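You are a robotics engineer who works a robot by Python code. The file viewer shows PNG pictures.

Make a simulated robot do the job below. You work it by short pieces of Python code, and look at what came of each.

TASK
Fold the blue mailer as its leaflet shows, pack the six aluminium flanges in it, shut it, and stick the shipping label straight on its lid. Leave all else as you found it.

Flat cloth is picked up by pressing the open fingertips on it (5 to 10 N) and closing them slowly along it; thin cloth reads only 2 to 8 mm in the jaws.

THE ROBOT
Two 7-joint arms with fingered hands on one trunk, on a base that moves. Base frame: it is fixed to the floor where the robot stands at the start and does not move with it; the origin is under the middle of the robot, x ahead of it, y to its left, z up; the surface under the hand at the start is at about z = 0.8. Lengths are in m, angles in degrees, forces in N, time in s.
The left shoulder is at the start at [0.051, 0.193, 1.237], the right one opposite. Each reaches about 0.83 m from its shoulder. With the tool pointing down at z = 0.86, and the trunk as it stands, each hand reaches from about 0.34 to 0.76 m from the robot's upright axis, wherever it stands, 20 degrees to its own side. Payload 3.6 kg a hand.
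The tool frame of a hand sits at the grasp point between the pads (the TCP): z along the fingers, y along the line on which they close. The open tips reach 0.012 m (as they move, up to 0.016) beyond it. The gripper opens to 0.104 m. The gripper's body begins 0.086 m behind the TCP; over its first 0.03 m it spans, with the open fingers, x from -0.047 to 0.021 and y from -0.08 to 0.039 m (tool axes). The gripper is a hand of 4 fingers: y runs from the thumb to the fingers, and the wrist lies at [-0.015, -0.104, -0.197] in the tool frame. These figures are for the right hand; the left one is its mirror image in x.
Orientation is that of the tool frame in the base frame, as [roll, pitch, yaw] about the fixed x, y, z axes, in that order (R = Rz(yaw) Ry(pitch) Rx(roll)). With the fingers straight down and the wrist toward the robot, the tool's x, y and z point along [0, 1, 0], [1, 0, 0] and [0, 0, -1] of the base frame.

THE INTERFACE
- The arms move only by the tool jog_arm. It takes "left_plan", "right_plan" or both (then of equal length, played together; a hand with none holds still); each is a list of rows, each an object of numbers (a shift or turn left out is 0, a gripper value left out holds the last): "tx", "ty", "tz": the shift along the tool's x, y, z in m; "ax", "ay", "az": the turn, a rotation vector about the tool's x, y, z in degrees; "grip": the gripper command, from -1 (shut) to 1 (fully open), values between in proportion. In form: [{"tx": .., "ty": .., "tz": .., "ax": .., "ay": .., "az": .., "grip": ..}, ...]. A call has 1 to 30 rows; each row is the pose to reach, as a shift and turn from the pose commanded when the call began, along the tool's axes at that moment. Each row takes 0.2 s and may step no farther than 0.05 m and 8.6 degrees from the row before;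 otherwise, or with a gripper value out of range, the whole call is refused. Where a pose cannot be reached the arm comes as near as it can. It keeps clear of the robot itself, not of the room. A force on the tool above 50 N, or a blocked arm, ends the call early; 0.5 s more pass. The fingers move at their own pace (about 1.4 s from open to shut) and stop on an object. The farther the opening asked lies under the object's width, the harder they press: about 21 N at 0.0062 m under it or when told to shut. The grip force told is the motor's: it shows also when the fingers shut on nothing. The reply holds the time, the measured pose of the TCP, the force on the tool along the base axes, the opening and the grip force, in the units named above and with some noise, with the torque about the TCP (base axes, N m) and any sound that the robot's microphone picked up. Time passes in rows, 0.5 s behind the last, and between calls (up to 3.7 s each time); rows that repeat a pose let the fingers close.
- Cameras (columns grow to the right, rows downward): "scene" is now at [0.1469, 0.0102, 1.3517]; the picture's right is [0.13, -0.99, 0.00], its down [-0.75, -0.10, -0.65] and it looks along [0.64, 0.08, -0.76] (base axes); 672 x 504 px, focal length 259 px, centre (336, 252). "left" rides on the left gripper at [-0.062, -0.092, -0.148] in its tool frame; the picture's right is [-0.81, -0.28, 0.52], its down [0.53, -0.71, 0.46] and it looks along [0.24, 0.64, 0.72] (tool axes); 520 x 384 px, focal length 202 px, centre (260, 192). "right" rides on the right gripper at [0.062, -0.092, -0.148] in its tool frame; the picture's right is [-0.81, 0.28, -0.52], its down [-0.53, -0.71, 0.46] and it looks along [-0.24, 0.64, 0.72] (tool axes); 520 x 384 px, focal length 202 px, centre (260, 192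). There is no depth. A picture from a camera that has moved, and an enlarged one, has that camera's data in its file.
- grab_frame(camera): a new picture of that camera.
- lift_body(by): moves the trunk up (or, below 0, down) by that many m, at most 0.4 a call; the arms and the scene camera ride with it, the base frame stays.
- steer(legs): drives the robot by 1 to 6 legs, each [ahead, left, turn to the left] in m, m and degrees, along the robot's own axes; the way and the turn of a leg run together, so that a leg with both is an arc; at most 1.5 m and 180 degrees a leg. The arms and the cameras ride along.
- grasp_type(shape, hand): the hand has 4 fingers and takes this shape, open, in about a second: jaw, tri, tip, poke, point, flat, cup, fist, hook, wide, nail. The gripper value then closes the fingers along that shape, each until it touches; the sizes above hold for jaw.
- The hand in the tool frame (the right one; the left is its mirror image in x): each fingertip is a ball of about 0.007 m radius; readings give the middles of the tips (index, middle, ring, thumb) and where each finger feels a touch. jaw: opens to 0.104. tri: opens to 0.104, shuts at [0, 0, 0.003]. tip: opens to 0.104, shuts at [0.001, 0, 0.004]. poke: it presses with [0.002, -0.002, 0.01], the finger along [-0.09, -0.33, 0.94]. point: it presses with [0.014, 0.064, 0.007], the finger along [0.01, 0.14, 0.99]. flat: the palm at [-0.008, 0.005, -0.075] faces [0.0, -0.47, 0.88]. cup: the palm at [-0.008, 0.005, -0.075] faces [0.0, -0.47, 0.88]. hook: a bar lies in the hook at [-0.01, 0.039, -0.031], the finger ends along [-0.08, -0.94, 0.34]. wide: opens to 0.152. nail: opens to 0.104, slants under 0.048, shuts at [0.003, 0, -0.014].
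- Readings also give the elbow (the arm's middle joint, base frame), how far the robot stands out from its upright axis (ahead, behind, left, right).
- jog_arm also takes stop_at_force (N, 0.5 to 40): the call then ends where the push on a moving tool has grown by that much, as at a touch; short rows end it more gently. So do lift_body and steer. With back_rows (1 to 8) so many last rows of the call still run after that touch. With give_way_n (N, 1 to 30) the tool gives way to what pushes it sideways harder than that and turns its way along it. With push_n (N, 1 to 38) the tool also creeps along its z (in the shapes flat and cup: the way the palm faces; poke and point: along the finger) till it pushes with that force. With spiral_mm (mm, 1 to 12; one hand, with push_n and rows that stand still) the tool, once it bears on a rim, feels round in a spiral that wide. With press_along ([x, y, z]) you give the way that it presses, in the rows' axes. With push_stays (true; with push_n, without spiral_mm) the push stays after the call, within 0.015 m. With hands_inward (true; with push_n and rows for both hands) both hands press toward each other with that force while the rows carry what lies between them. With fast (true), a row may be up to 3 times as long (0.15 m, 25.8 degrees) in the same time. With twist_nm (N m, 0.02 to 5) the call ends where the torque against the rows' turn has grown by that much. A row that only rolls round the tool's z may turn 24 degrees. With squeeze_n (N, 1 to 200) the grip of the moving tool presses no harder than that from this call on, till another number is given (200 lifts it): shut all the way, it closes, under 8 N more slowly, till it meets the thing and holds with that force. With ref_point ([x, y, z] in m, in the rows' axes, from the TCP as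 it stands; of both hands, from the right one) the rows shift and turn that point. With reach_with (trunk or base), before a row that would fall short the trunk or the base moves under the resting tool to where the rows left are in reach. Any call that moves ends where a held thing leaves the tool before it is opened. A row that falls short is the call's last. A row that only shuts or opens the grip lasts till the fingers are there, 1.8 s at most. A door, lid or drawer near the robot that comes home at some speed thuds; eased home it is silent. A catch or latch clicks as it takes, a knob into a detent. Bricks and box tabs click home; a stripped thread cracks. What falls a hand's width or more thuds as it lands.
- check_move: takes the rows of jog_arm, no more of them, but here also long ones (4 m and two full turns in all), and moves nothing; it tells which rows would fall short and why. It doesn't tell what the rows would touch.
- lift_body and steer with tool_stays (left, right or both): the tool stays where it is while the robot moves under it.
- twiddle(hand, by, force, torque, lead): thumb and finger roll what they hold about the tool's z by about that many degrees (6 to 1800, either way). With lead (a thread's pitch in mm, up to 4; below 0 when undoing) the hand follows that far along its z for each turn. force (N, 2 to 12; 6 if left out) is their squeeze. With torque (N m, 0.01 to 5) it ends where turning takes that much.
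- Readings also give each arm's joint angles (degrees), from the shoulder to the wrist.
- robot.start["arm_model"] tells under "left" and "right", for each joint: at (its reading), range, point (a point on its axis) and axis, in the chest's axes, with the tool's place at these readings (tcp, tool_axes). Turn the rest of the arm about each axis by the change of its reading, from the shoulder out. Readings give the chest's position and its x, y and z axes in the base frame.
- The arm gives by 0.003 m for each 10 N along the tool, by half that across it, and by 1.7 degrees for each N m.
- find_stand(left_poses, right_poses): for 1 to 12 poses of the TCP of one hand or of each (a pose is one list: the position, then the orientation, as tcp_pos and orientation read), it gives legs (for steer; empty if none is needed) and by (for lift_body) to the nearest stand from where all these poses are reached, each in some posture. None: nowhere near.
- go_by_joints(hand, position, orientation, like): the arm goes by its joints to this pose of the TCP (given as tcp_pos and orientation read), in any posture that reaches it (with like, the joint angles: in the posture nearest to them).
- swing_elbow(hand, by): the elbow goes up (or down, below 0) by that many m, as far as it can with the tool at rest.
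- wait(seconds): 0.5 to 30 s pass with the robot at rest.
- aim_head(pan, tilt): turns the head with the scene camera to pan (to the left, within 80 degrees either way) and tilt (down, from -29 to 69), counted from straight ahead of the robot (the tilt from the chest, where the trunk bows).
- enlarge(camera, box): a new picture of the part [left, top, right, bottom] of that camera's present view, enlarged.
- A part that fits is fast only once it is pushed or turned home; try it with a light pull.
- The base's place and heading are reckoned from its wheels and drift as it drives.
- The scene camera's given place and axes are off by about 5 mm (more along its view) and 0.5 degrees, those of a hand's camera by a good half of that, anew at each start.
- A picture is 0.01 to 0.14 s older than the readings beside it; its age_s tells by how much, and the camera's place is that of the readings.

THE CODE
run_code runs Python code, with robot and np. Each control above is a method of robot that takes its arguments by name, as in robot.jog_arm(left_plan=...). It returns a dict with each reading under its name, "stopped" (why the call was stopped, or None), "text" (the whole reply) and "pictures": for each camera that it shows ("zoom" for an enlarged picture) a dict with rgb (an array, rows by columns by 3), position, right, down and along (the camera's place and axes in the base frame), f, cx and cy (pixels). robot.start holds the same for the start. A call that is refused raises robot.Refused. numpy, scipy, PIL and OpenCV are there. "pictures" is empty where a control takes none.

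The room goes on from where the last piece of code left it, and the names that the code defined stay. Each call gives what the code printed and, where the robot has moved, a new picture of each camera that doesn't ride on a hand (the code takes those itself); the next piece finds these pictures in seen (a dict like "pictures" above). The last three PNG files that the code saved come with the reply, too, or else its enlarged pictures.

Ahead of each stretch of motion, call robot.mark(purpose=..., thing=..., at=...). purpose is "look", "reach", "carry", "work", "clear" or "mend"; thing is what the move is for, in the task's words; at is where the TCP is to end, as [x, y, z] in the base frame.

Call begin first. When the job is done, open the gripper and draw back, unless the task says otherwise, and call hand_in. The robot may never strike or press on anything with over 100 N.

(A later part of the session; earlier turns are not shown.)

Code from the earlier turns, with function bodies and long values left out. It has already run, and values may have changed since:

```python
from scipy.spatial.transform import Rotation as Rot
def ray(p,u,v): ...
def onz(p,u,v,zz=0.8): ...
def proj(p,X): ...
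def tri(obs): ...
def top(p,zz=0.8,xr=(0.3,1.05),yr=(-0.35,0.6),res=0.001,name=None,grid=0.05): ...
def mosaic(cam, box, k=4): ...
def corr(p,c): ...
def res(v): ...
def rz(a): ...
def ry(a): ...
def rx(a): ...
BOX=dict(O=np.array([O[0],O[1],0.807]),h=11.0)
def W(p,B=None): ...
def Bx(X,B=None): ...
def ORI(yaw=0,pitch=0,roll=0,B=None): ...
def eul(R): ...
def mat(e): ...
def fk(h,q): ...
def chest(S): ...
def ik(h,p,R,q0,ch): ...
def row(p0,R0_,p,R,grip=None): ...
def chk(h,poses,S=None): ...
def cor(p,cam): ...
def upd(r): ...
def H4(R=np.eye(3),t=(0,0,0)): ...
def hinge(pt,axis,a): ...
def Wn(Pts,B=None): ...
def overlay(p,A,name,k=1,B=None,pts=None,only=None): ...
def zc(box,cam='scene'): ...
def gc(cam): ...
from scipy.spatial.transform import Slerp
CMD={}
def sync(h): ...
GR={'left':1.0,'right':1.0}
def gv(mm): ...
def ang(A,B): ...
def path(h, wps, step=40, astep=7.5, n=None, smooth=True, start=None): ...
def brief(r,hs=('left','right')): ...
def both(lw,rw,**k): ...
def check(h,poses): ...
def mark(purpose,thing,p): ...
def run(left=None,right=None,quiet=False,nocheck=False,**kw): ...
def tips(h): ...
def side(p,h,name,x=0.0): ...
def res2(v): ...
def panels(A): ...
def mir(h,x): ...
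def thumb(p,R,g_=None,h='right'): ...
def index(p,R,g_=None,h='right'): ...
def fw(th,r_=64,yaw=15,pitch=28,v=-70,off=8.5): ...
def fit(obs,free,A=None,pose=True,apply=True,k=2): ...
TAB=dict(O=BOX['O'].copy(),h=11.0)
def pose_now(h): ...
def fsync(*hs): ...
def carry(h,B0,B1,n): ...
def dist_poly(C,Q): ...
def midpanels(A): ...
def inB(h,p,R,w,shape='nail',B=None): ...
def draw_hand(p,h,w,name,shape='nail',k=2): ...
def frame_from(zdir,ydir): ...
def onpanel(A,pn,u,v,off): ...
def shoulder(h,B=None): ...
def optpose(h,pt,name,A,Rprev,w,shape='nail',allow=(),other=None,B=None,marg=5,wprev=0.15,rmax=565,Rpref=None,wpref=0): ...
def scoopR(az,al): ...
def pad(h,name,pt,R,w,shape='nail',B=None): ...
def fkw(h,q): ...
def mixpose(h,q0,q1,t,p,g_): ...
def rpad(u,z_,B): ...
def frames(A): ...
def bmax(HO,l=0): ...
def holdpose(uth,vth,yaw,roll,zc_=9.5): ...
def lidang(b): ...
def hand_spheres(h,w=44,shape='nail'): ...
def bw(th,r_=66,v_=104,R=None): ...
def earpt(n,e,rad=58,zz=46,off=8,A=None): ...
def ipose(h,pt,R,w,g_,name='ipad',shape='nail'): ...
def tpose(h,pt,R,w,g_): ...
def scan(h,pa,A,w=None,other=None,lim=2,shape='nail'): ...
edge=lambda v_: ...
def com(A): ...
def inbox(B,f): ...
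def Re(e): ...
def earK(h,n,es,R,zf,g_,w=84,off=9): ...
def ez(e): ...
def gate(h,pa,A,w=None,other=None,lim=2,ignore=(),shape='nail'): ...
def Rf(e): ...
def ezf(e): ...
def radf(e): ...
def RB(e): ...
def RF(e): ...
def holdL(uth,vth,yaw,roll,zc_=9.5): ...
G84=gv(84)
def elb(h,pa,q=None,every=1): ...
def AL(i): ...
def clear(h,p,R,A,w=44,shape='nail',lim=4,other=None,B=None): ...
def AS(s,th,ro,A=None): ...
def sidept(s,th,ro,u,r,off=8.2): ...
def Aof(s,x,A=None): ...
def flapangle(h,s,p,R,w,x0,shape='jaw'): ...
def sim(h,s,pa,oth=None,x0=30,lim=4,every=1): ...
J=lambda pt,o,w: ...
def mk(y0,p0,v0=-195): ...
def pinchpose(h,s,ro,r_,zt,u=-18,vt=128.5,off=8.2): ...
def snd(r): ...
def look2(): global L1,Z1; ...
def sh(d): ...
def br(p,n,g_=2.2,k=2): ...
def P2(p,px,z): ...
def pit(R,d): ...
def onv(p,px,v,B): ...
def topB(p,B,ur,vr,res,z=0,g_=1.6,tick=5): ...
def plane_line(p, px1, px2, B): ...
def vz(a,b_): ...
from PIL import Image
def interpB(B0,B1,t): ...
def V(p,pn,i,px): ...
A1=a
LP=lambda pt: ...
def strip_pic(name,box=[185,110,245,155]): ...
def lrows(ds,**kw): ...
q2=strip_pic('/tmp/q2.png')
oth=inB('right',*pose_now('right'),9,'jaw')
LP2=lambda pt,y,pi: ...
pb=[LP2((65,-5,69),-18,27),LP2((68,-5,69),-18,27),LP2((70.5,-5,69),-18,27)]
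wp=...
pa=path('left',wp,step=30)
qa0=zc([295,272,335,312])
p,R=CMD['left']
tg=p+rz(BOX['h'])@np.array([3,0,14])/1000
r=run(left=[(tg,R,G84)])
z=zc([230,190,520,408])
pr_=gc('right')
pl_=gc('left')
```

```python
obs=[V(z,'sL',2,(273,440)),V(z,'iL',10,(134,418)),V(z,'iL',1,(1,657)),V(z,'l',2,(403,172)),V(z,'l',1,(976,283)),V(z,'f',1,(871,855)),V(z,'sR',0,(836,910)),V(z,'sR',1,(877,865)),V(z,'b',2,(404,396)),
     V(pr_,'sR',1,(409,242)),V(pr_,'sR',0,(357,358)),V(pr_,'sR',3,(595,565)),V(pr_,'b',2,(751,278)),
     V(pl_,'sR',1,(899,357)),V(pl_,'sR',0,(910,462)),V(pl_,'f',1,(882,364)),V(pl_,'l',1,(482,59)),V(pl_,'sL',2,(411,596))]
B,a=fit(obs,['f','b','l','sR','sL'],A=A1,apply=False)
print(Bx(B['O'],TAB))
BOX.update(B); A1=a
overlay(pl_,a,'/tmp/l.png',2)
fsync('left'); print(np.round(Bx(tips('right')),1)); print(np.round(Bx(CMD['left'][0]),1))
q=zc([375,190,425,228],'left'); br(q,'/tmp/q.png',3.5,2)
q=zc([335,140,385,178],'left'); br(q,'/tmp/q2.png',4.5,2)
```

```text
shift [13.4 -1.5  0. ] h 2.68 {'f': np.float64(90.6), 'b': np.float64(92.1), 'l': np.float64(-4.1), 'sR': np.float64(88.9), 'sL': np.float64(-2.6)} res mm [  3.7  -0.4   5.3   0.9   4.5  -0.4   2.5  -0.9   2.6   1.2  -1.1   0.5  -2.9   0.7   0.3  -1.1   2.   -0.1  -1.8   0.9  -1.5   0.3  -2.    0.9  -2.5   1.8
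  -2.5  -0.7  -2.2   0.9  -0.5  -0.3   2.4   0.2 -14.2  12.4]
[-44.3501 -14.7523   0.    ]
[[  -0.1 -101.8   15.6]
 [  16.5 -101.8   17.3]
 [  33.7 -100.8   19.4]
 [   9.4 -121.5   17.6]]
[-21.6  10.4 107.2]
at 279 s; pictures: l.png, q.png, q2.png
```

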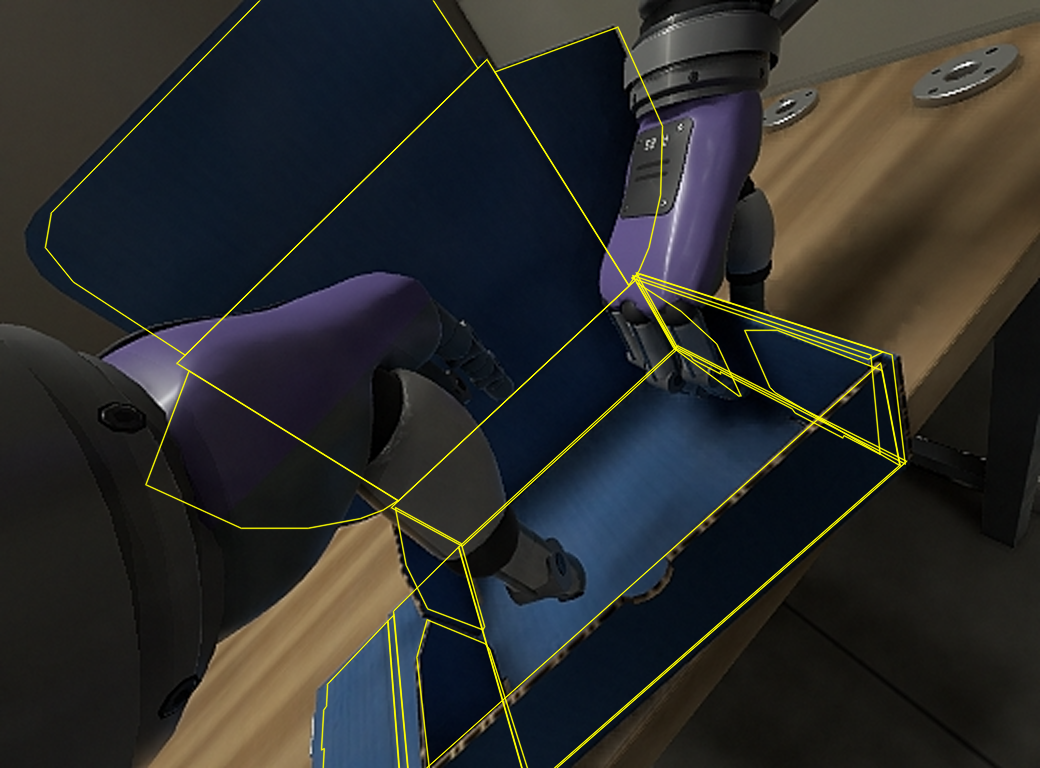

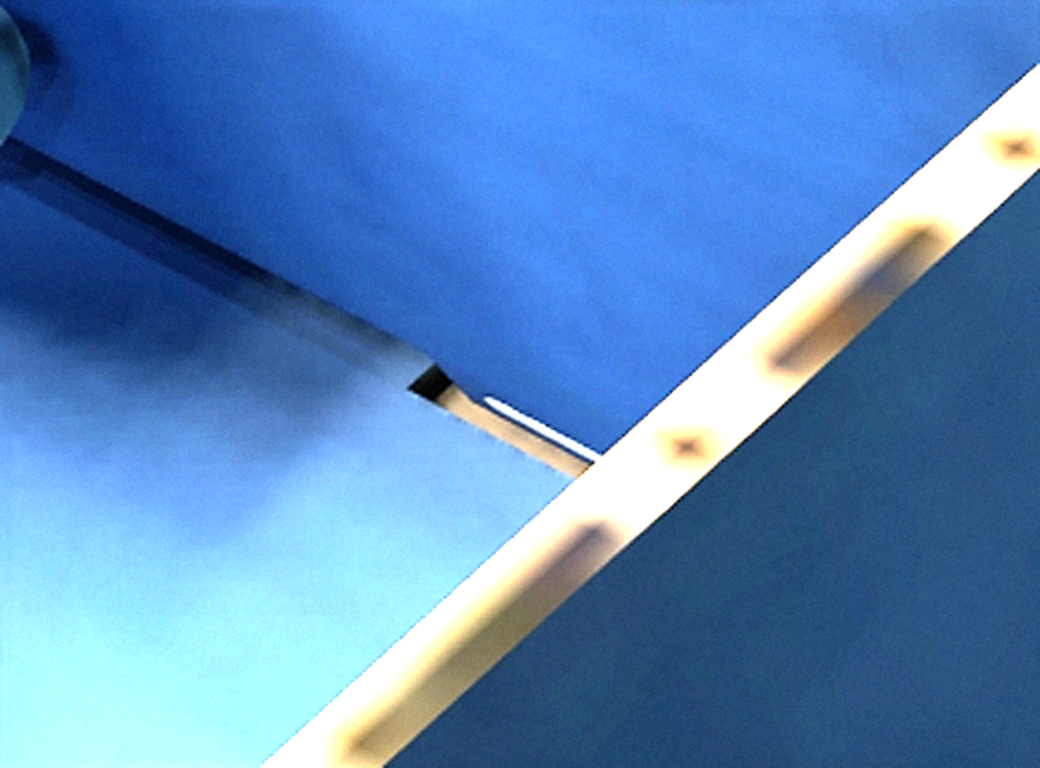

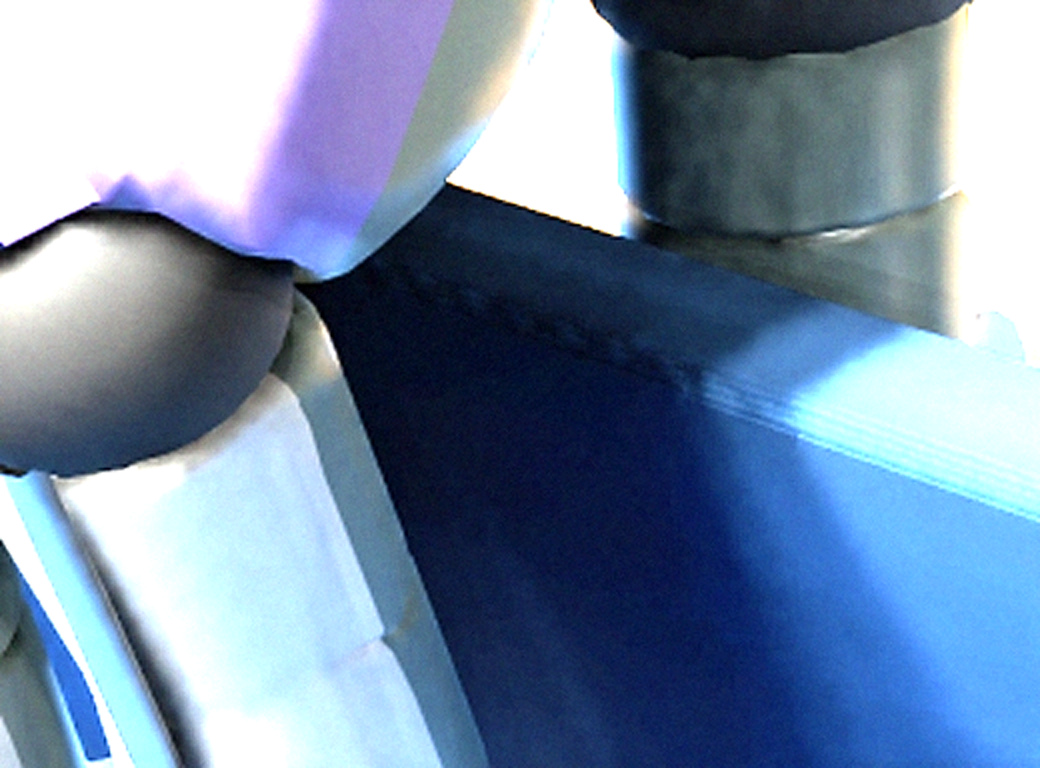

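```python
B,a=fit(obs[:-1],['f','b','l','sR','sL'],A=A1,apply=False); BOX.update(B); A1=a
fsync('right'); p,R=CMD['right']; print(Bx(p))
tg=p+rz(BOX['h'])@np.array([0,3,-8])/1000
dn=(R.T@np.array([0,0,-1.])).tolist()
mark('work','blue mailer',tg)
r=run(right=[(p+rz(BOX['h'])@np.array([0,3,-3])/1000,R,gv(24)),(tg,R,gv(24))]+[(tg,R,gv(24))]*4,push_n=15,push_stays=True,press_along=dn,nocheck=True); snd(r)
print(np.round(Bx(tips('right')),1))
z=zc([230,190,520,408]); pr_=gc('right'); pl_=gc('left')
overlay(z,A1,'/tmp/z.png',2); overlay(pl_,A1,'/tmp/l.png',2); q0=strip_pic('/tmp/q0.png',[190,105,250,150])
```

```text
shift [-1.6  0.5  0. ] h 3.42 {'f': np.float64(90.8), 'b': np.float64(89.7), 'l': np.float64(-0.8), 'sR': np.float64(89.4), 'sL': np.float64(0.6)} res mm [ 0.2  0.2 -0.3 -0.3 -0.6  0.8  0.5  0.1  1.1  0.2 -0.6  0.5 -2.4  0.9  0.3 -1.   0.6 -0.6 -1.8  0.9 -2.   0.5 -1.6 -0.4 -2.3  1.3 -2.4 -0.7 -1.7  0.6 -0.3
 -0.7  1.1  1.4]
[   8.2073 -114.2728   21.5235]
  > right joints allow a turn about the tool's z of: [90.0, -130.0]
  > stops so far: 2, the hardest at 62 N
right B [   9.4 -110.1   12.4] F [ 0.7  1.1 11.3] w 0.0252 gf 0.1 err [0.1 0.1 3.4] 0.0 elb [-201. -360.  170.] {'mean force': [-0.04, 0.45, 3.42], 'touch': [[0.0089, 0.0208, 0.0118], None, None, None]}
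SOUND: []
[[  -0.3  -90.5    9.1]
 [  16.5  -90.2    8.6]
 [  32.1  -84.8   11.9]
 [  13.8 -130.     9. ]]
at 281 s; pictures: scene, z.png, l.png, q0.png
```

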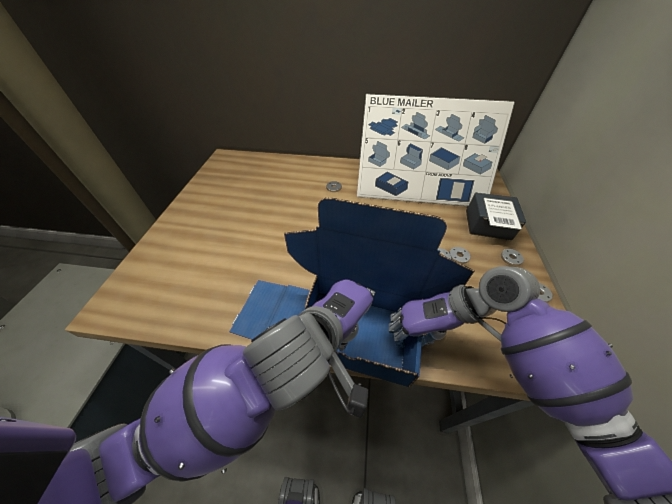

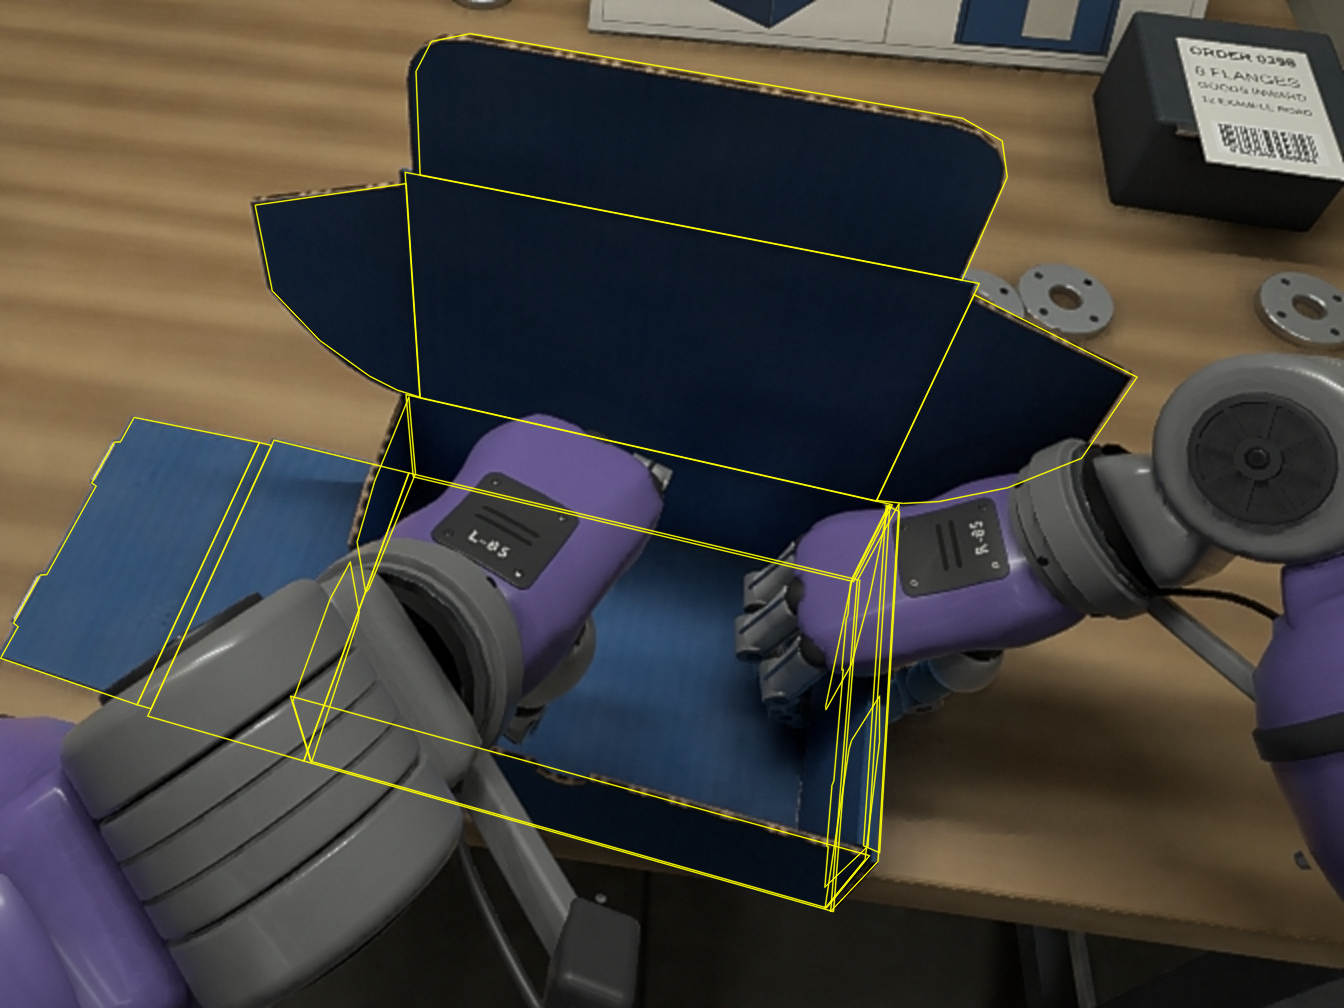

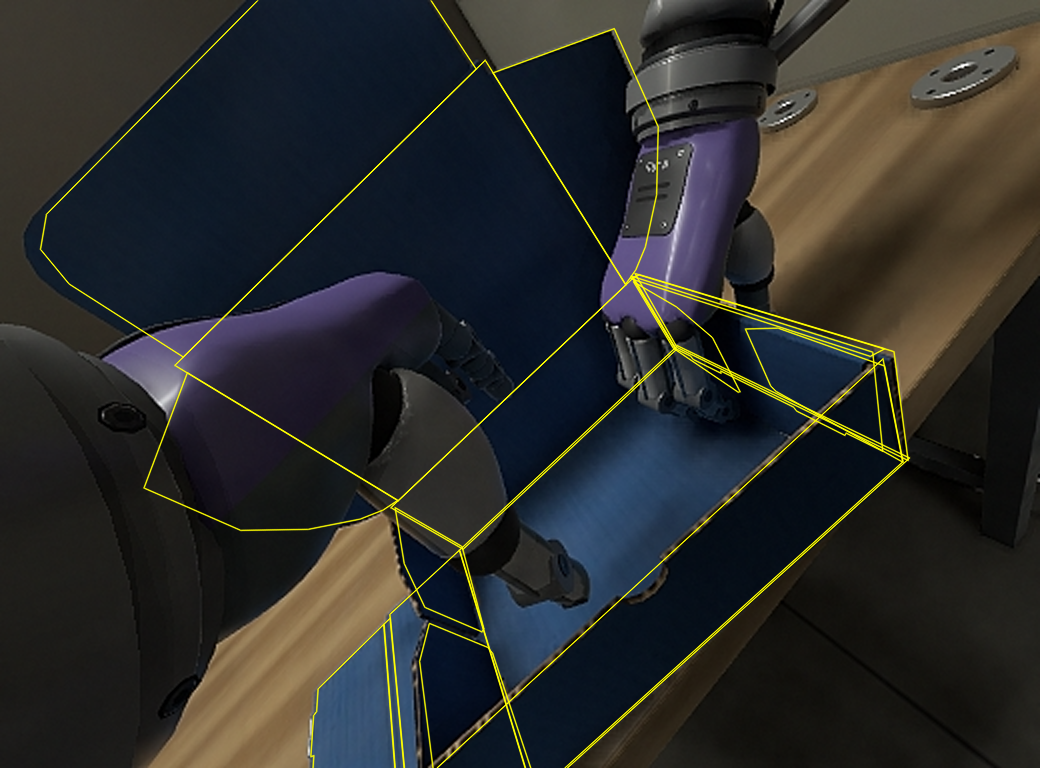

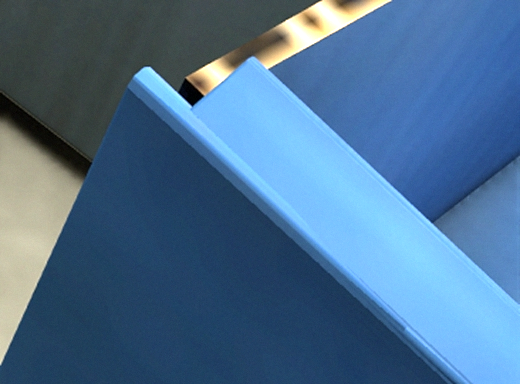

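```python
def dense(h,pa,k=5,start=None):
    prev=start or (CMD[h][0],CMD[h][1],GR[h]);out=[]
    for x in pa:
        S=Slerp([0,1],Rot.from_matrix(np.array([prev[1],x[1]])))
        for t in np.arange(1,k+1)/k: out.append((prev[0]*(1-t)+x[0]*t,S(t).as_matrix(),prev[2]*(1-t)+x[2]*t))
        prev=x
    return out
def dscan(h,pa,A,w=None,other=None,lim=5,shape='nail',k=4,start=None):
    res={}
    for i,(p,R,g_) in enumerate(dense(h,pa,k,start)):
        a_=A((i+1)/k-1) if callable(A) else A
        for key,v_ in clear(h,p,R,a_,w or (g_+1)*52,shape,lim,other=other).items():
            if key not in res or v_<res[key][0]: res[key]=(v_,round((i+1)/k-1,2))
    print(h,len(pa),'rows',res); return res
A1.update(f=92.3,b=92.3,l=-3.5)
fsync('left'); print(np.round(Bx(tips('left')),1))
oth=inB('right',*pose_now('right'),25,'jaw')
wp=[LP2((46,-4,118),-17,17),LP2((57,-4,85),-17,25),LP2((61,-4,69),-17,28)]
pa=path('left',wp,step=20)
pb=[LP2((u_,-4,69),-17,28) for u_ in (65,68,70.5,70.5)]
dscan('left',pa,A1,84,oth,12); dscan('left',pb,A1,84,oth,5,start=pa[-1]); print(check('left',pa+pb))
TP=lambda pt,y,pi:ipose('left',pt,ORI(y,pi,0),84,G84,name='tpad')
pc=path('left',[TP((-45,26,50),-17,16),TP((-60,27,69),-17,4)],step=25,start=pb[-1]); pd=[TP((u_,27,69),-17,4) for u_ in(-65,-68)]
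dscan('left',pc,A1,84,oth,8,start=pb[-1]); dscan('left',pd,A1,84,oth,8,start=pc[-1]); print(check('left',pc+pd))
```

```text
[[ 23.8  -3.8 114.6]
 [-35.2  21.8 150.6]
 [-35.5  38.5 158. ]
 [-68.5  23.6  91.3]]
left 5 rows {'ipad/l': (7, 3.75), 'imid/l': (8, 4.0), 'idist/l': (8, 4.0), 'ipad/b': (6, 4.0), 'imid/b': (11, 4.0), 'idist/b': (11, 4.0)}
left 4 rows {'ipad/b': (-3, 1.75), 'ipad/l': (-1, 1.75), 'imid/l': (-1, 1.75), 'idist/l': (-1, 1.75), 'imid/b': (5, 1.75), 'idist/b': (5, 1.75)}
every row is in reach
left 4 rows {'imid/b': (7, -0.75), 'idist/b': (7, -0.75), 'ipad/b': (0, -0.75), 'imid/l': (2, -0.75), 'idist/l': (2, -0.75), 'ipad/l': (1, -0.75), 'tprox/f': (1, 1.5), 'tdist/f': (3, 1.5), 'tpad/f': (7, 3.0)}
left 2 rows {'tdist/f': (-2, 0.5), 'tprox/f': (6, -0.25), 'tpad/f': (-1, 1.0)}
every row is in reach
at 281 s; pictures: scene
```

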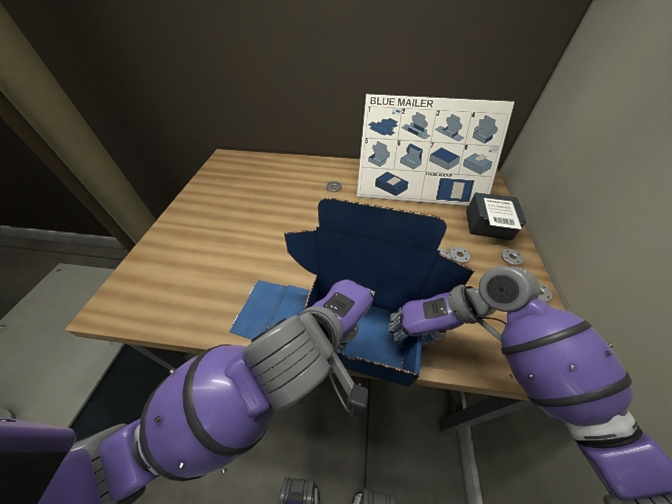

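```python
qa0=zc([303,266,335,290])
mark('work','back wall of the blue mailer',pb[-1][0])
r=run(left=pa+pb); snd(r); brief(r,['right']); print(np.round(Bx(tips('left')),1))
qa1=zc([303,266,335,290])
im=np.concatenate([qa0['rgb'],qa1['rgb']],1); Image.fromarray(np.clip(im*2.5,0,255).astype(np.uint8)).save('/tmp/qa.png')
pr_=gc('right'); br(pr_,'/tmp/r.png',2.5,2)
```

```text
> left joints allow a turn about the tool's z of: [90.0, -30.0]
  > stops so far: 2, the hardest at 62 N
left B [26.2  7.8 48. ] F [-0.7  0.1  0.4] w 0.0852 gf 0.1 err [-1.6 -2.3 -1.6] 0.3 elb [-357.  277.  142.] {'touch': [[0.0057, 0.0524, 0.01], None, None, None]}
SOUND: []
  > left joints allow a turn about the tool's z of: [90.0, -30.0]
  > stops so far: 2, the hardest at 62 N
right B [   8.7 -110.1   11.1] F [ 0.   1.8 14.8] w 0.0253 gf 0.0 err [-0.6  0.2  2.1] 0.3 elb [-201. -359.  171.] {'touch': [[0.0093, 0.0205, 0.0119], None, None, None]}
[[ 67.9  -4.5  67.5]
 [  4.6  23.6  87.7]
 [  3.2  40.9  93.3]
 [-15.   20.3  22.5]]
at 283 s; pictures: scene, qa.png, r.png
```

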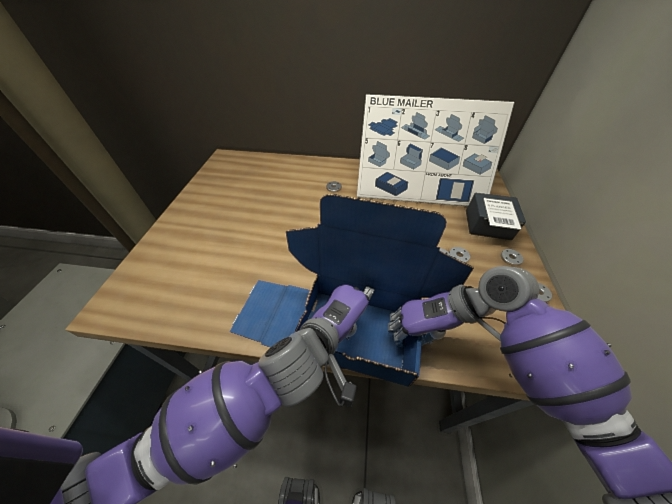

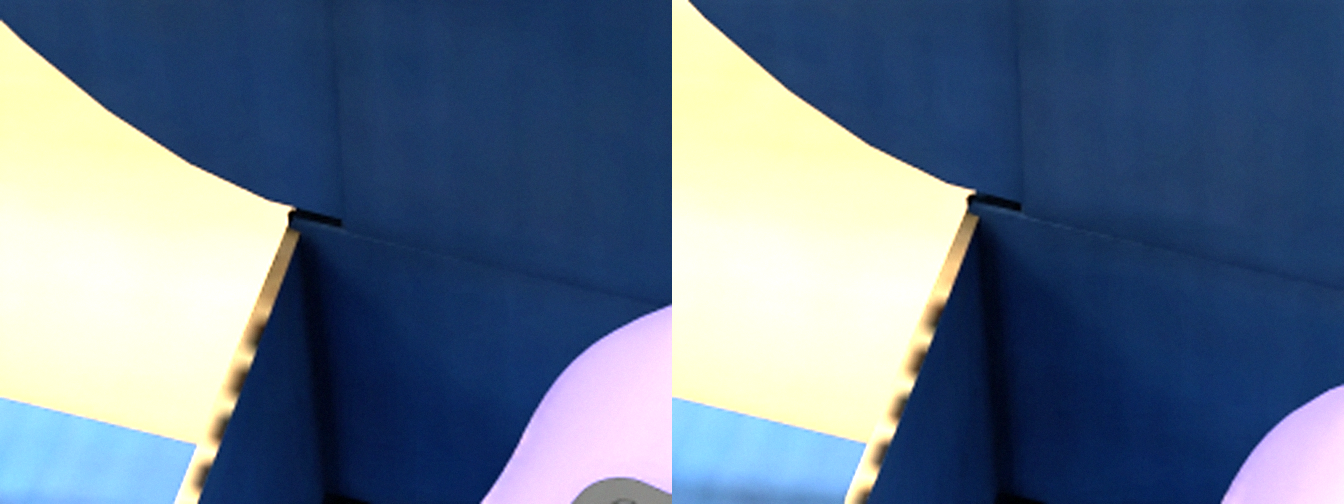

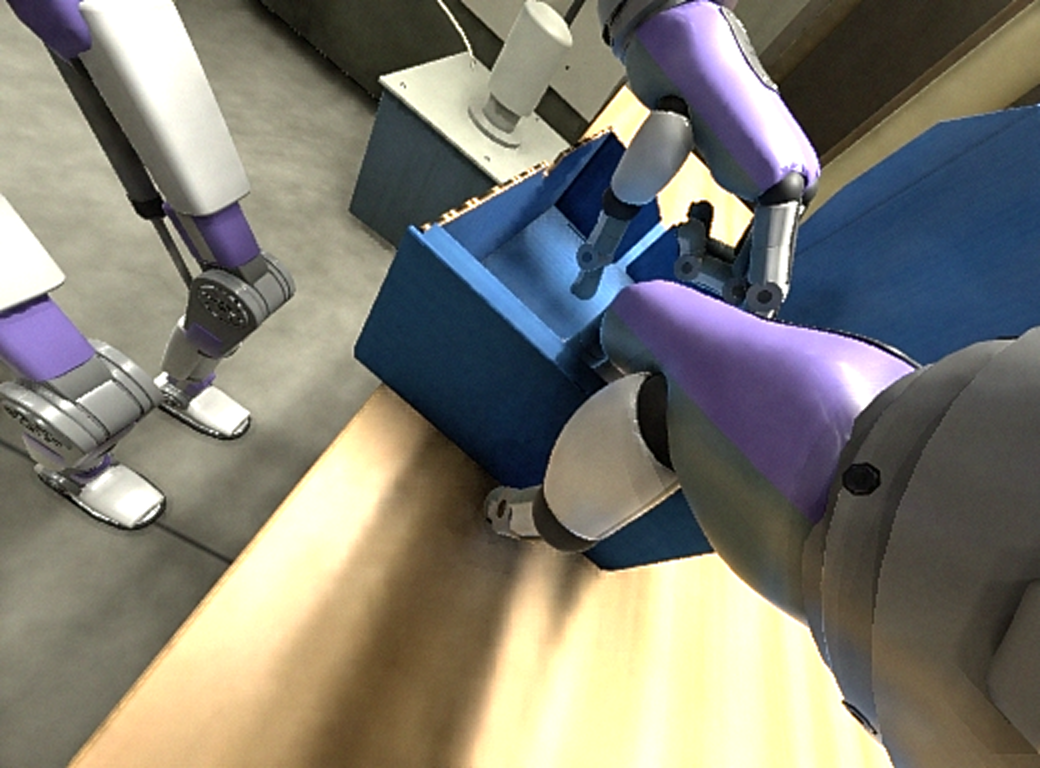

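```python
pb2=[LP2((73,-4,69),-17,28)]*2
pc=path('left',[LP2((60,-4,72),-17,26),TP((-38,26,55),-17,13),TP((-58,27,69),-17,4)],step=22,start=pb2[-1]); pd=[TP((u_,27,69),-17,4) for u_ in(-63,-66,-66)]
dscan('left',pc,A1,84,oth,8,start=pb2[-1])
r=run(left=pb2,quiet=True)
mark('work','front wall of the blue mailer',pd[-1][0])
r=run(left=pc+pd); snd(r); print(np.round(Bx(tips('left')),1))
qa2=zc([303,266,335,290])
im=np.concatenate([qa0['rgb'],qa2['rgb']],1); Image.fromarray(np.clip(im*2.5,0,255).astype(np.uint8)).save('/tmp/qa.png')
q0=strip_pic('/tmp/q0.png',[190,100,250,145])
```

```text
left 4 rows {'imid/b': (6, -0.75), 'idist/b': (6, -0.75), 'ipad/b': (-2, -0.75), 'imid/l': (0, -0.75), 'idist/l': (0, -0.75), 'ipad/l': (-1, -0.75), 'tprox/f': (7, 2.5), 'tdist/f': (4, 3.0)}
  > left joints allow a turn about the tool's z of: [250.0, -70.0]
  > stops so far: 2, the hardest at 62 N
left B [-19.7  11.4  75.6] F [-0.8 -0.6  0.2] w 0.0817 gf 0.0 err [-1.3 -2.1 -0.1] 0.4 elb [-295.  260.  144.] {'touch': [None, None, None, [-0.0029, -0.0577, 0.0017]]}
SOUND: []
[[ 27.6  -2.4  74.5]
 [-23.8  21.8 122.2]
 [-22.5  38.3 129.9]
 [-66.6  25.8  69.1]]
at 286 s; pictures: scene, qa.png, q0.png
```

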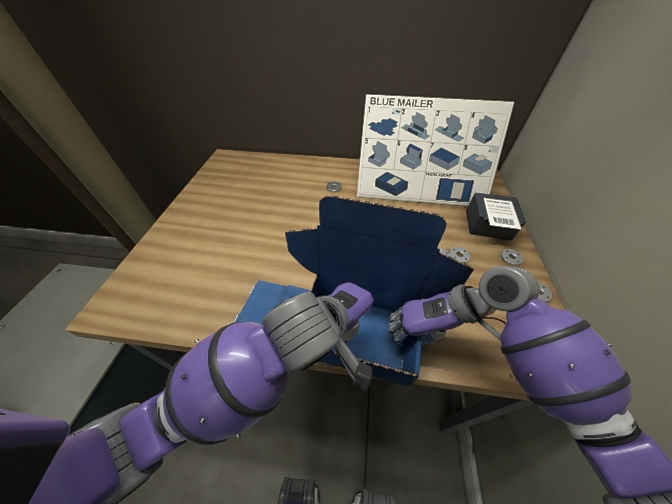

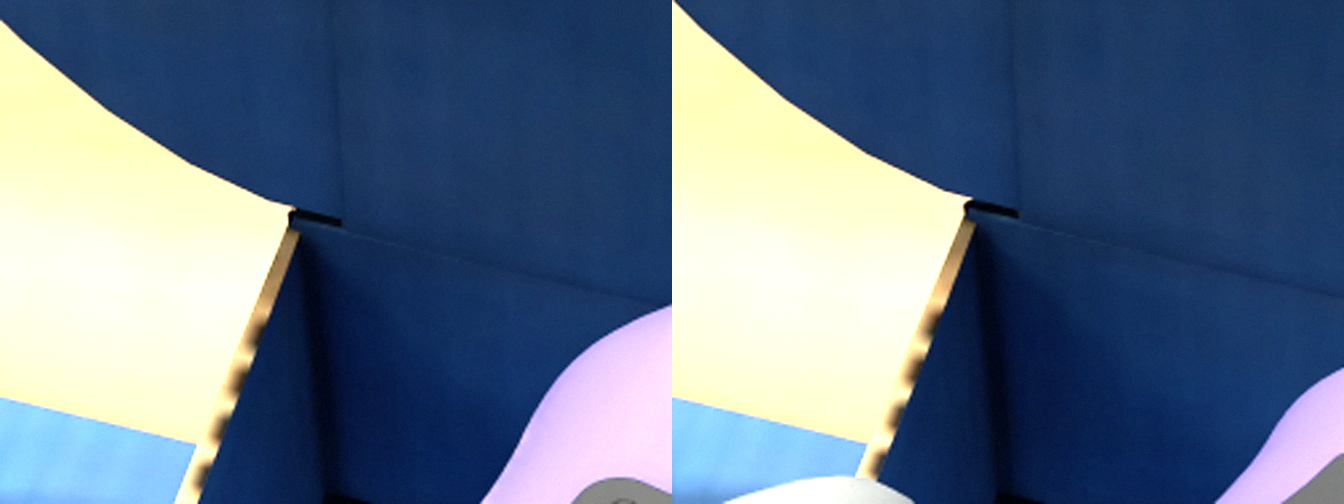

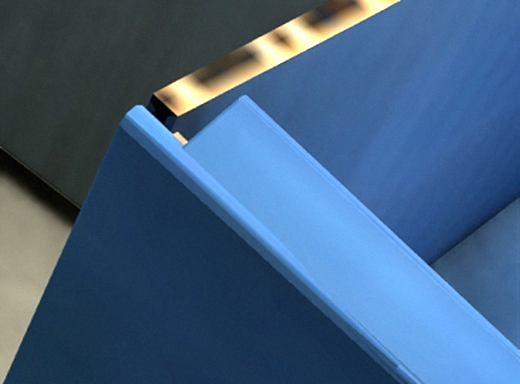

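```python
pa=path('left',[TP((-52,27,68),-17,5),TP((-36,26,55),-17,13),LP2((60,-4,72),-17,26),LP2((66,-4,69),-17,28)],step=22)+[LP2((70,-4,69),-17,28),LP2((73,-4,69),-17,28)]
dscan('left',pa,A1,84,oth,6)
mark('work','back wall of the blue mailer',pa[-1][0])
r=run(left=pa); print(np.round(Bx(tips('left')),1)[0])
q0=strip_pic('/tmp/q0.png',[190,100,250,145]); qa3=zc([303,266,335,290])
p,R=pose_now('right')
d=lambda x:dict(zip(('tx','ty','tz'),map(float,R.T@rz(BOX['h'])@np.array(x,float)/1000)))
mark('work','right inner wall of the blue mailer',p+rz(BOX['h'])@np.array([0,-.004,.002]))
rows=[dict(d((0,-1,1)),grip=gv(20)),dict(d((0,-3,2)),grip=gv(12)),dict(d((0,-4,2)),grip=-1),dict(d((0,-4,2)),grip=-1),dict(d((0,-4,2)),grip=-1),dict(d((0,-4,2)),grip=-1)]
r=upd(robot.jog_arm(right_plan=rows,push_n=6,push_stays=True,squeeze_n=200,press_along=(R.T@np.array([0,0,-1.])).tolist())); GR['right']=-1; sync('right'); brief(r); snd(r)
print(np.round(Bx(tips('right')),1))
q1=strip_pic('/tmp/q1.png',[190,100,250,145]); qa4=zc([303,266,335,290])
im=np.concatenate([qa3['rgb'],qa4['rgb']],1); Image.fromarray(np.clip(im*2.5,0,255).astype(np.uint8)).save('/tmp/qa.png')
```

```text
left 6 rows {'tdist/f': (1, -0.75), 'tprox/f': (6, -0.75), 'tpad/f': (6, -0.75), 'ipad/b': (-6, 5.0), 'ipad/l': (-2, 4.5), 'imid/l': (-4, 5.0), 'idist/l': (-4, 5.0), 'imid/b': (3, 5.0), 'idist/b': (3, 5.0)}
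  > left joints allow a turn about the tool's z of: [100.0, -30.0]
  > stops so far: 2, the hardest at 62 N
left B [27.8  8.2 49.4] F [0.1 0.5 0.9] w 0.0835 gf 0.0 err [-2.5 -1.9 -0.2] 0.3 elb [-353.  274.  148.] {'touch': [[0.0049, 0.0536, 0.0097], None, None, None]}
[69.7 -4.7 67.9]
  > right joints allow a turn about the tool's z of: [90.0, -180.0]
  > stops so far: 2, the hardest at 62 N
left B [28.3  8.1 49.5] F [-0.7 -0.3  0.1] w 0.0853 gf 0.1 err [-2.  -2.  -0.1] 0.3 elb [-352.  276.  144.] {'mean force': [-0.56, -0.17, 0.01]}
right B [   8.4 -116.9   10. ] F [ 1.  -2.5  3.4] w 0.0138 gf 20.8 err [0. 0. 0.] 0.0 elb [-205. -363.  170.] {'mean force': [0.39, 0.14, 4.14], 'touch': [[0.0079, 0.0133, 0.0057], [-0.0091, 0.0075, 0.0052], None, [-0.0006, -0.0004, 0.0009]]}
SOUND: []
[[   0.5 -101.5    8.1]
 [  16.2 -102.5    7.8]
 [  33.2 -101.    10.7]
 [   7.9 -121.1    9.1]]
at 289 s; pictures: scene, q0.png, q1.png, qa.png
```

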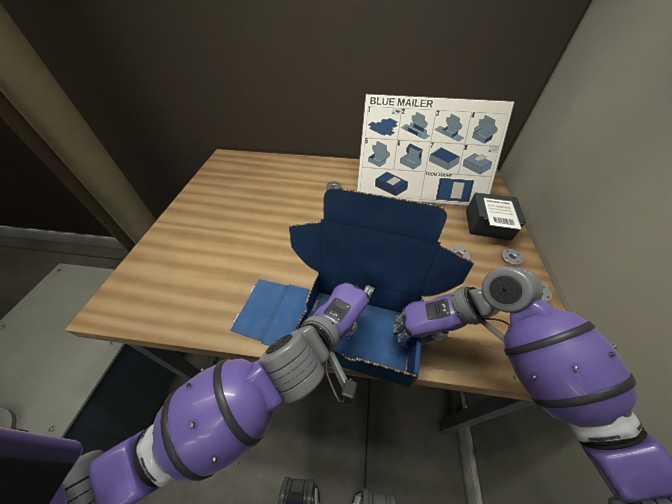

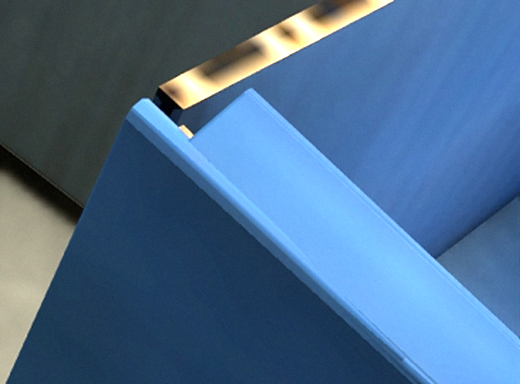

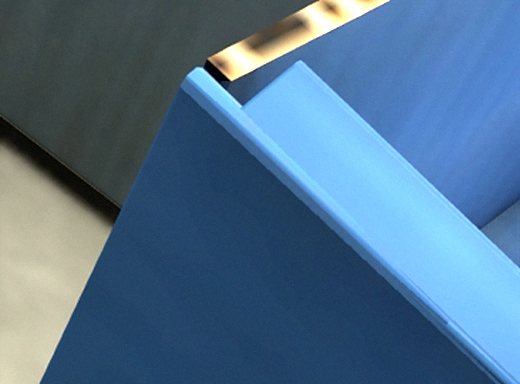

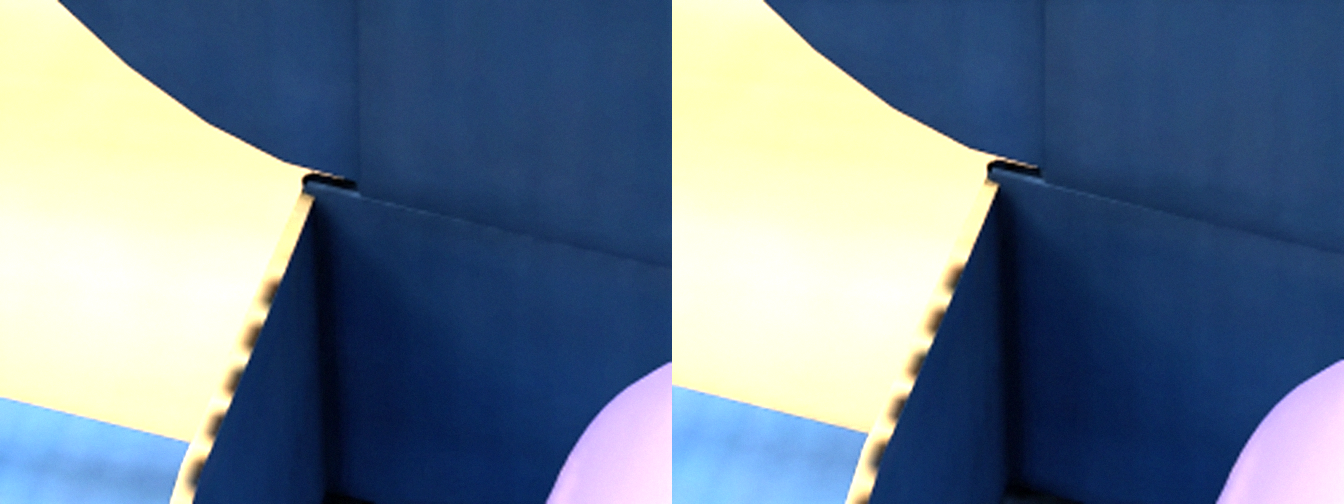

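```python
pl_=gc('left'); br(pl_,'/tmp/l.png',3,2)
def zat(cam,pt,w=40,B=None):
    p=gc(cam); c=proj(p,W(pt,B)); h_=w*p['rgb'].shape[0]/p['rgb'].shape[1]
    return zc([float(c[0]-w/2),float(c[1]-h_/2),float(c[0]+w/2),float(c[1]+h_/2)],cam)
q=zat('scene',(-35,-110,10),44); br(q,'/tmp/q.png',3.5,1)
q2=zat('left',(-74,-113,75),30); br(q2,'/tmp/q2.png',3.5,1)
print(Bx(pl_['position']))
```

```text
Traceback (most recent call last):
  File "code180", line 6, in <module>
    q2=zat('left',(-74,-113,75),30); br(q2,'/tmp/q2.png',3.5,1)
  File "code180", line 4, in zat
    return zc([float(c[0]-w/2),float(c[1]-h_/2),float(c[0]+w/2),float(c[1]+h_/2)],cam)
  File "code12", line 44, in zc
    return cor(robot.enlarge(camera=cam,box=[float(x) for x in box])['pictures']['zoom'],cam)
               ~~~~~~~~~~~~~^^^^^^^^^^^^^^^^^^^^^^^^^^^^^^^^^^^^^^^^
Refused: 549.1515850367675 is not a number from 0 to 520
at 289 s; pictures: l.png, q.png
```

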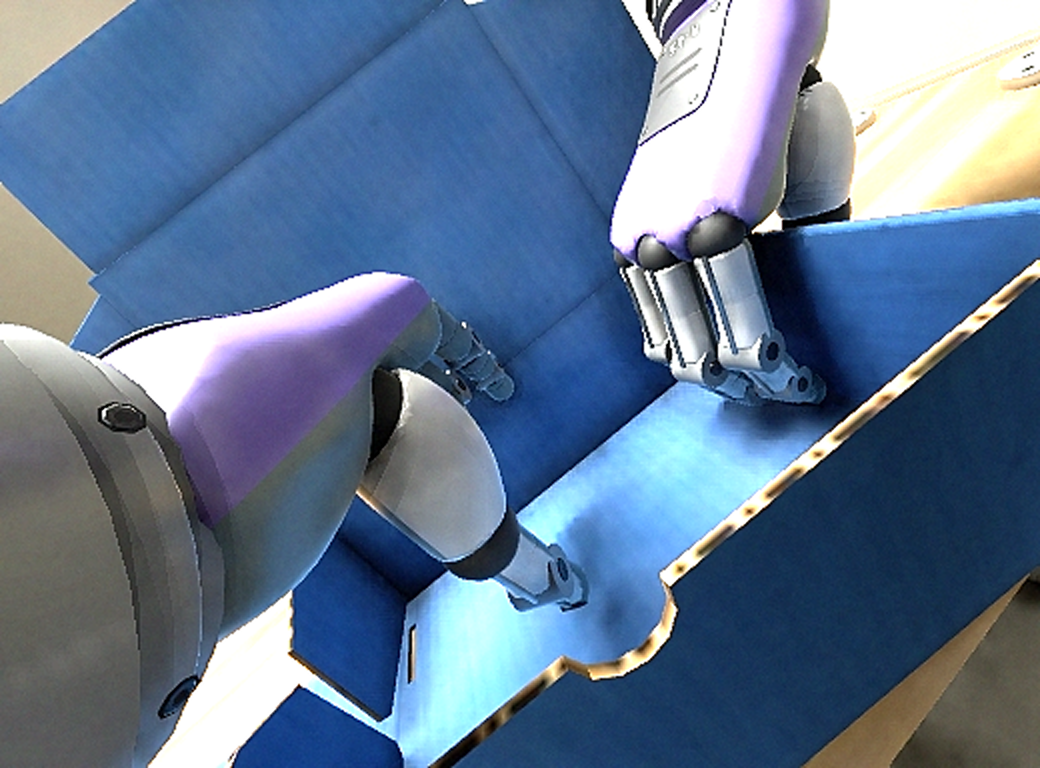

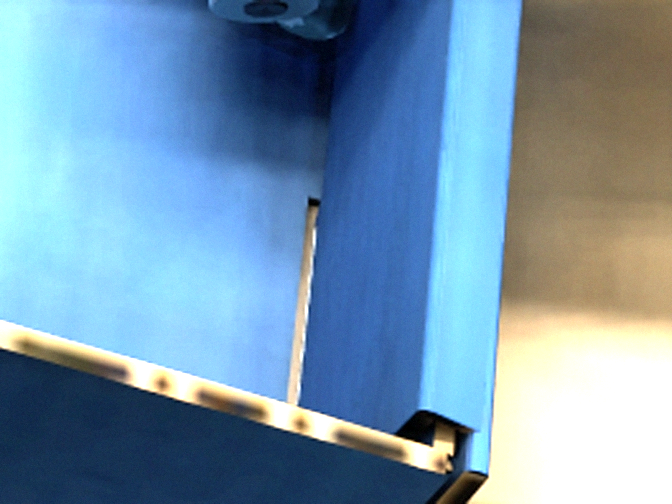

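```python
rows=[dict(grip=-1)]*2
r=upd(robot.jog_arm(right_plan=rows,push_n=6,push_stays=True,squeeze_n=10,press_along=(R.T@np.array([0,0,-1.])).tolist())); sync('right'); brief(r,['right']); snd(r)
print(np.round(Bx(tips('right')),1))
oth=inB('right',*pose_now('right'),10,'jaw')
A1.update(f=90.3,b=89.5,l=-1)
wp=[LP2((61,-4,76),-17,26),LP2((46,-6,122),-19,13),LP2((-10,-35,122),-28,7),LP2((-38,-85,112),-36,5),LP2((-38,-109,93),-38,5)]
pa=path('left',wp,step=30)
dscan('left',pa,A1,84,oth,12); print(check('left',pa))
z=zc([230,190,520,408]); overlay(z,A1,'/tmp/z.png',2)
```

```text
> right joints allow a turn about the tool's z of: [90.0, -180.0]
  > stops so far: 2, the hardest at 62 N
right B [   8.3 -116.2   11.1] F [-0.6 -1.5  5.3] w 0.0138 gf 10.9 err [0. 0. 0.] 0.0 elb [-203. -363.  170.] {'mean force': [0.38, -1.67, 5.87], 'touch': [[0.0084, 0.0126, 0.006], [-0.0093, 0.0066, 0.0036], None, [-0.0004, -0.0003, 0.0014]]}
SOUND: []
[[  -0.7 -102.7    9.4]
 [  16.2 -101.8    8.9]
 [  33.  -101.3   12.4]
 [   9.  -122.7    9.8]]
left 8 rows {'imid/b': (10, -0.75), 'idist/b': (10, -0.75), 'ipad/b': (1, -0.75), 'imid/l': (4, -0.75), 'idist/l': (4, -0.75), 'ipad/l': (2, -0.75), 'ipad/other palm': (15, 6.5), 'ipad/rR': (7, 7.0), 'ipad/iR': (7, 7.0), 'idist/other palm': (14, 7.0)}
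every row is in reach
at 290 s; pictures: scene, z.png
```

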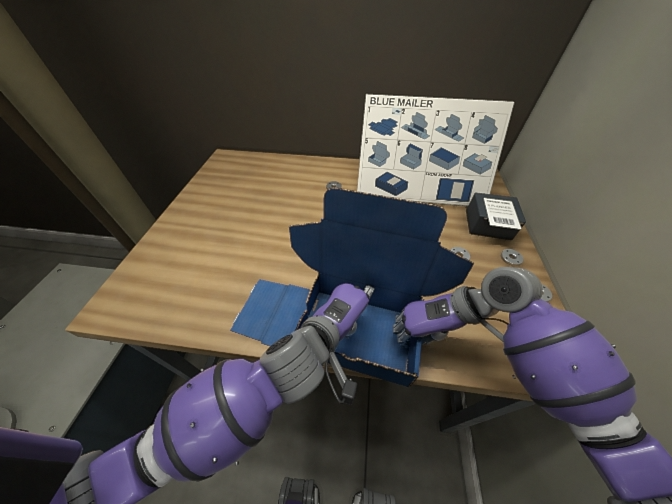

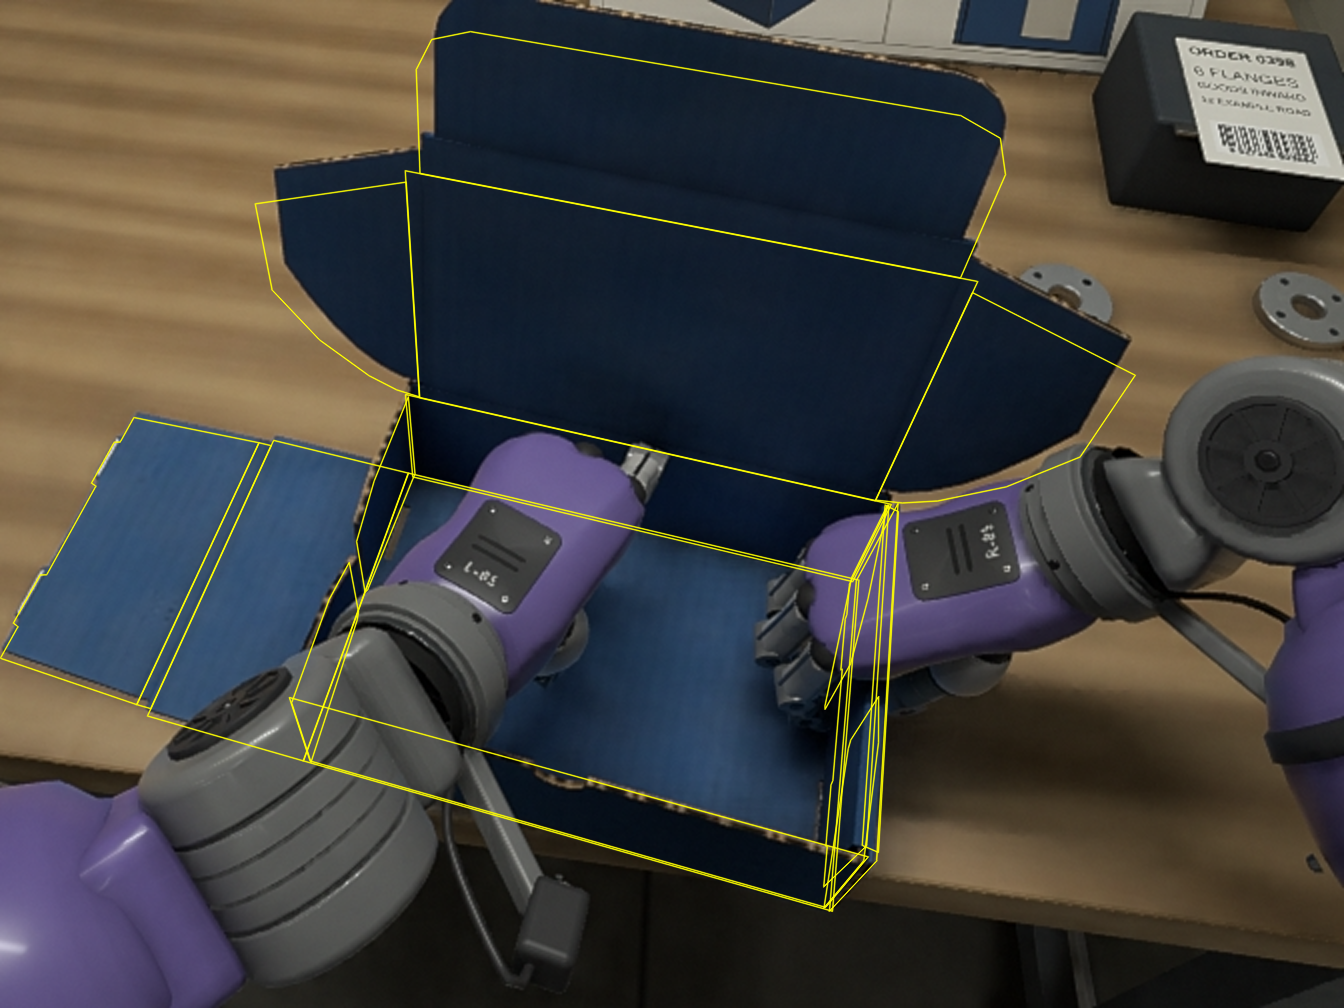

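```python
mark('reach','right inner wall of the blue mailer',pa[-1][0])
r=run(left=pa); snd(r); brief(r,['right']); print(np.round(Bx(tips('left')),1)[0])
qa5=zc([303,266,335,290])
im=np.concatenate([qa4['rgb'],qa5['rgb']],1); Image.fromarray(np.clip(im*2.5,0,255).astype(np.uint8)).save('/tmp/qa.png')
z1=zc([185,95,305,185],'right'); overlay(z1,dict(A1,rR=68,iR=112),'/tmp/z1.png',2,only=['rR','sR','f'],pts=[tips('left')[0],tips('left')[0]-np.array([0,0,.008]),tips('left')[0]-np.array([0,0,.015])])
q2=zat('left',(-74,-113,75),26); br(q2,'/tmp/q2.png',3.5,1)
```

```text
> left joints allow a turn about the tool's z of: [250.0, -50.0]
  > stops so far: 2, the hardest at 62 N
left B [-76.1 -79.2  91.4] F [ 0.2 -0.4 -0.4] w 0.0852 gf 0.0 err [-0.2 -1.1 -1.3] 0.1 elb [-278.  236.  139.] {}
SOUND: []
  > left joints allow a turn about the tool's z of: [250.0, -50.0]
  > stops so far: 2, the hardest at 62 N
right B [   8.1 -115.6   11.5] F [-0.1 -1.8  6. ] w 0.0116 gf 9.5 err [-0.2  0.5  0.4] 0.1 elb [-207. -363.  173.] {'touch': [[0.0078, 0.0129, 0.0072], [-0.0096, 0.0077, 0.0053], None, [-0.0018, -0.001, 0.0019]]}
[ -37.1 -108.7   91.8]
at 293 s; pictures: scene, qa.png, z1.png, q2.png
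```

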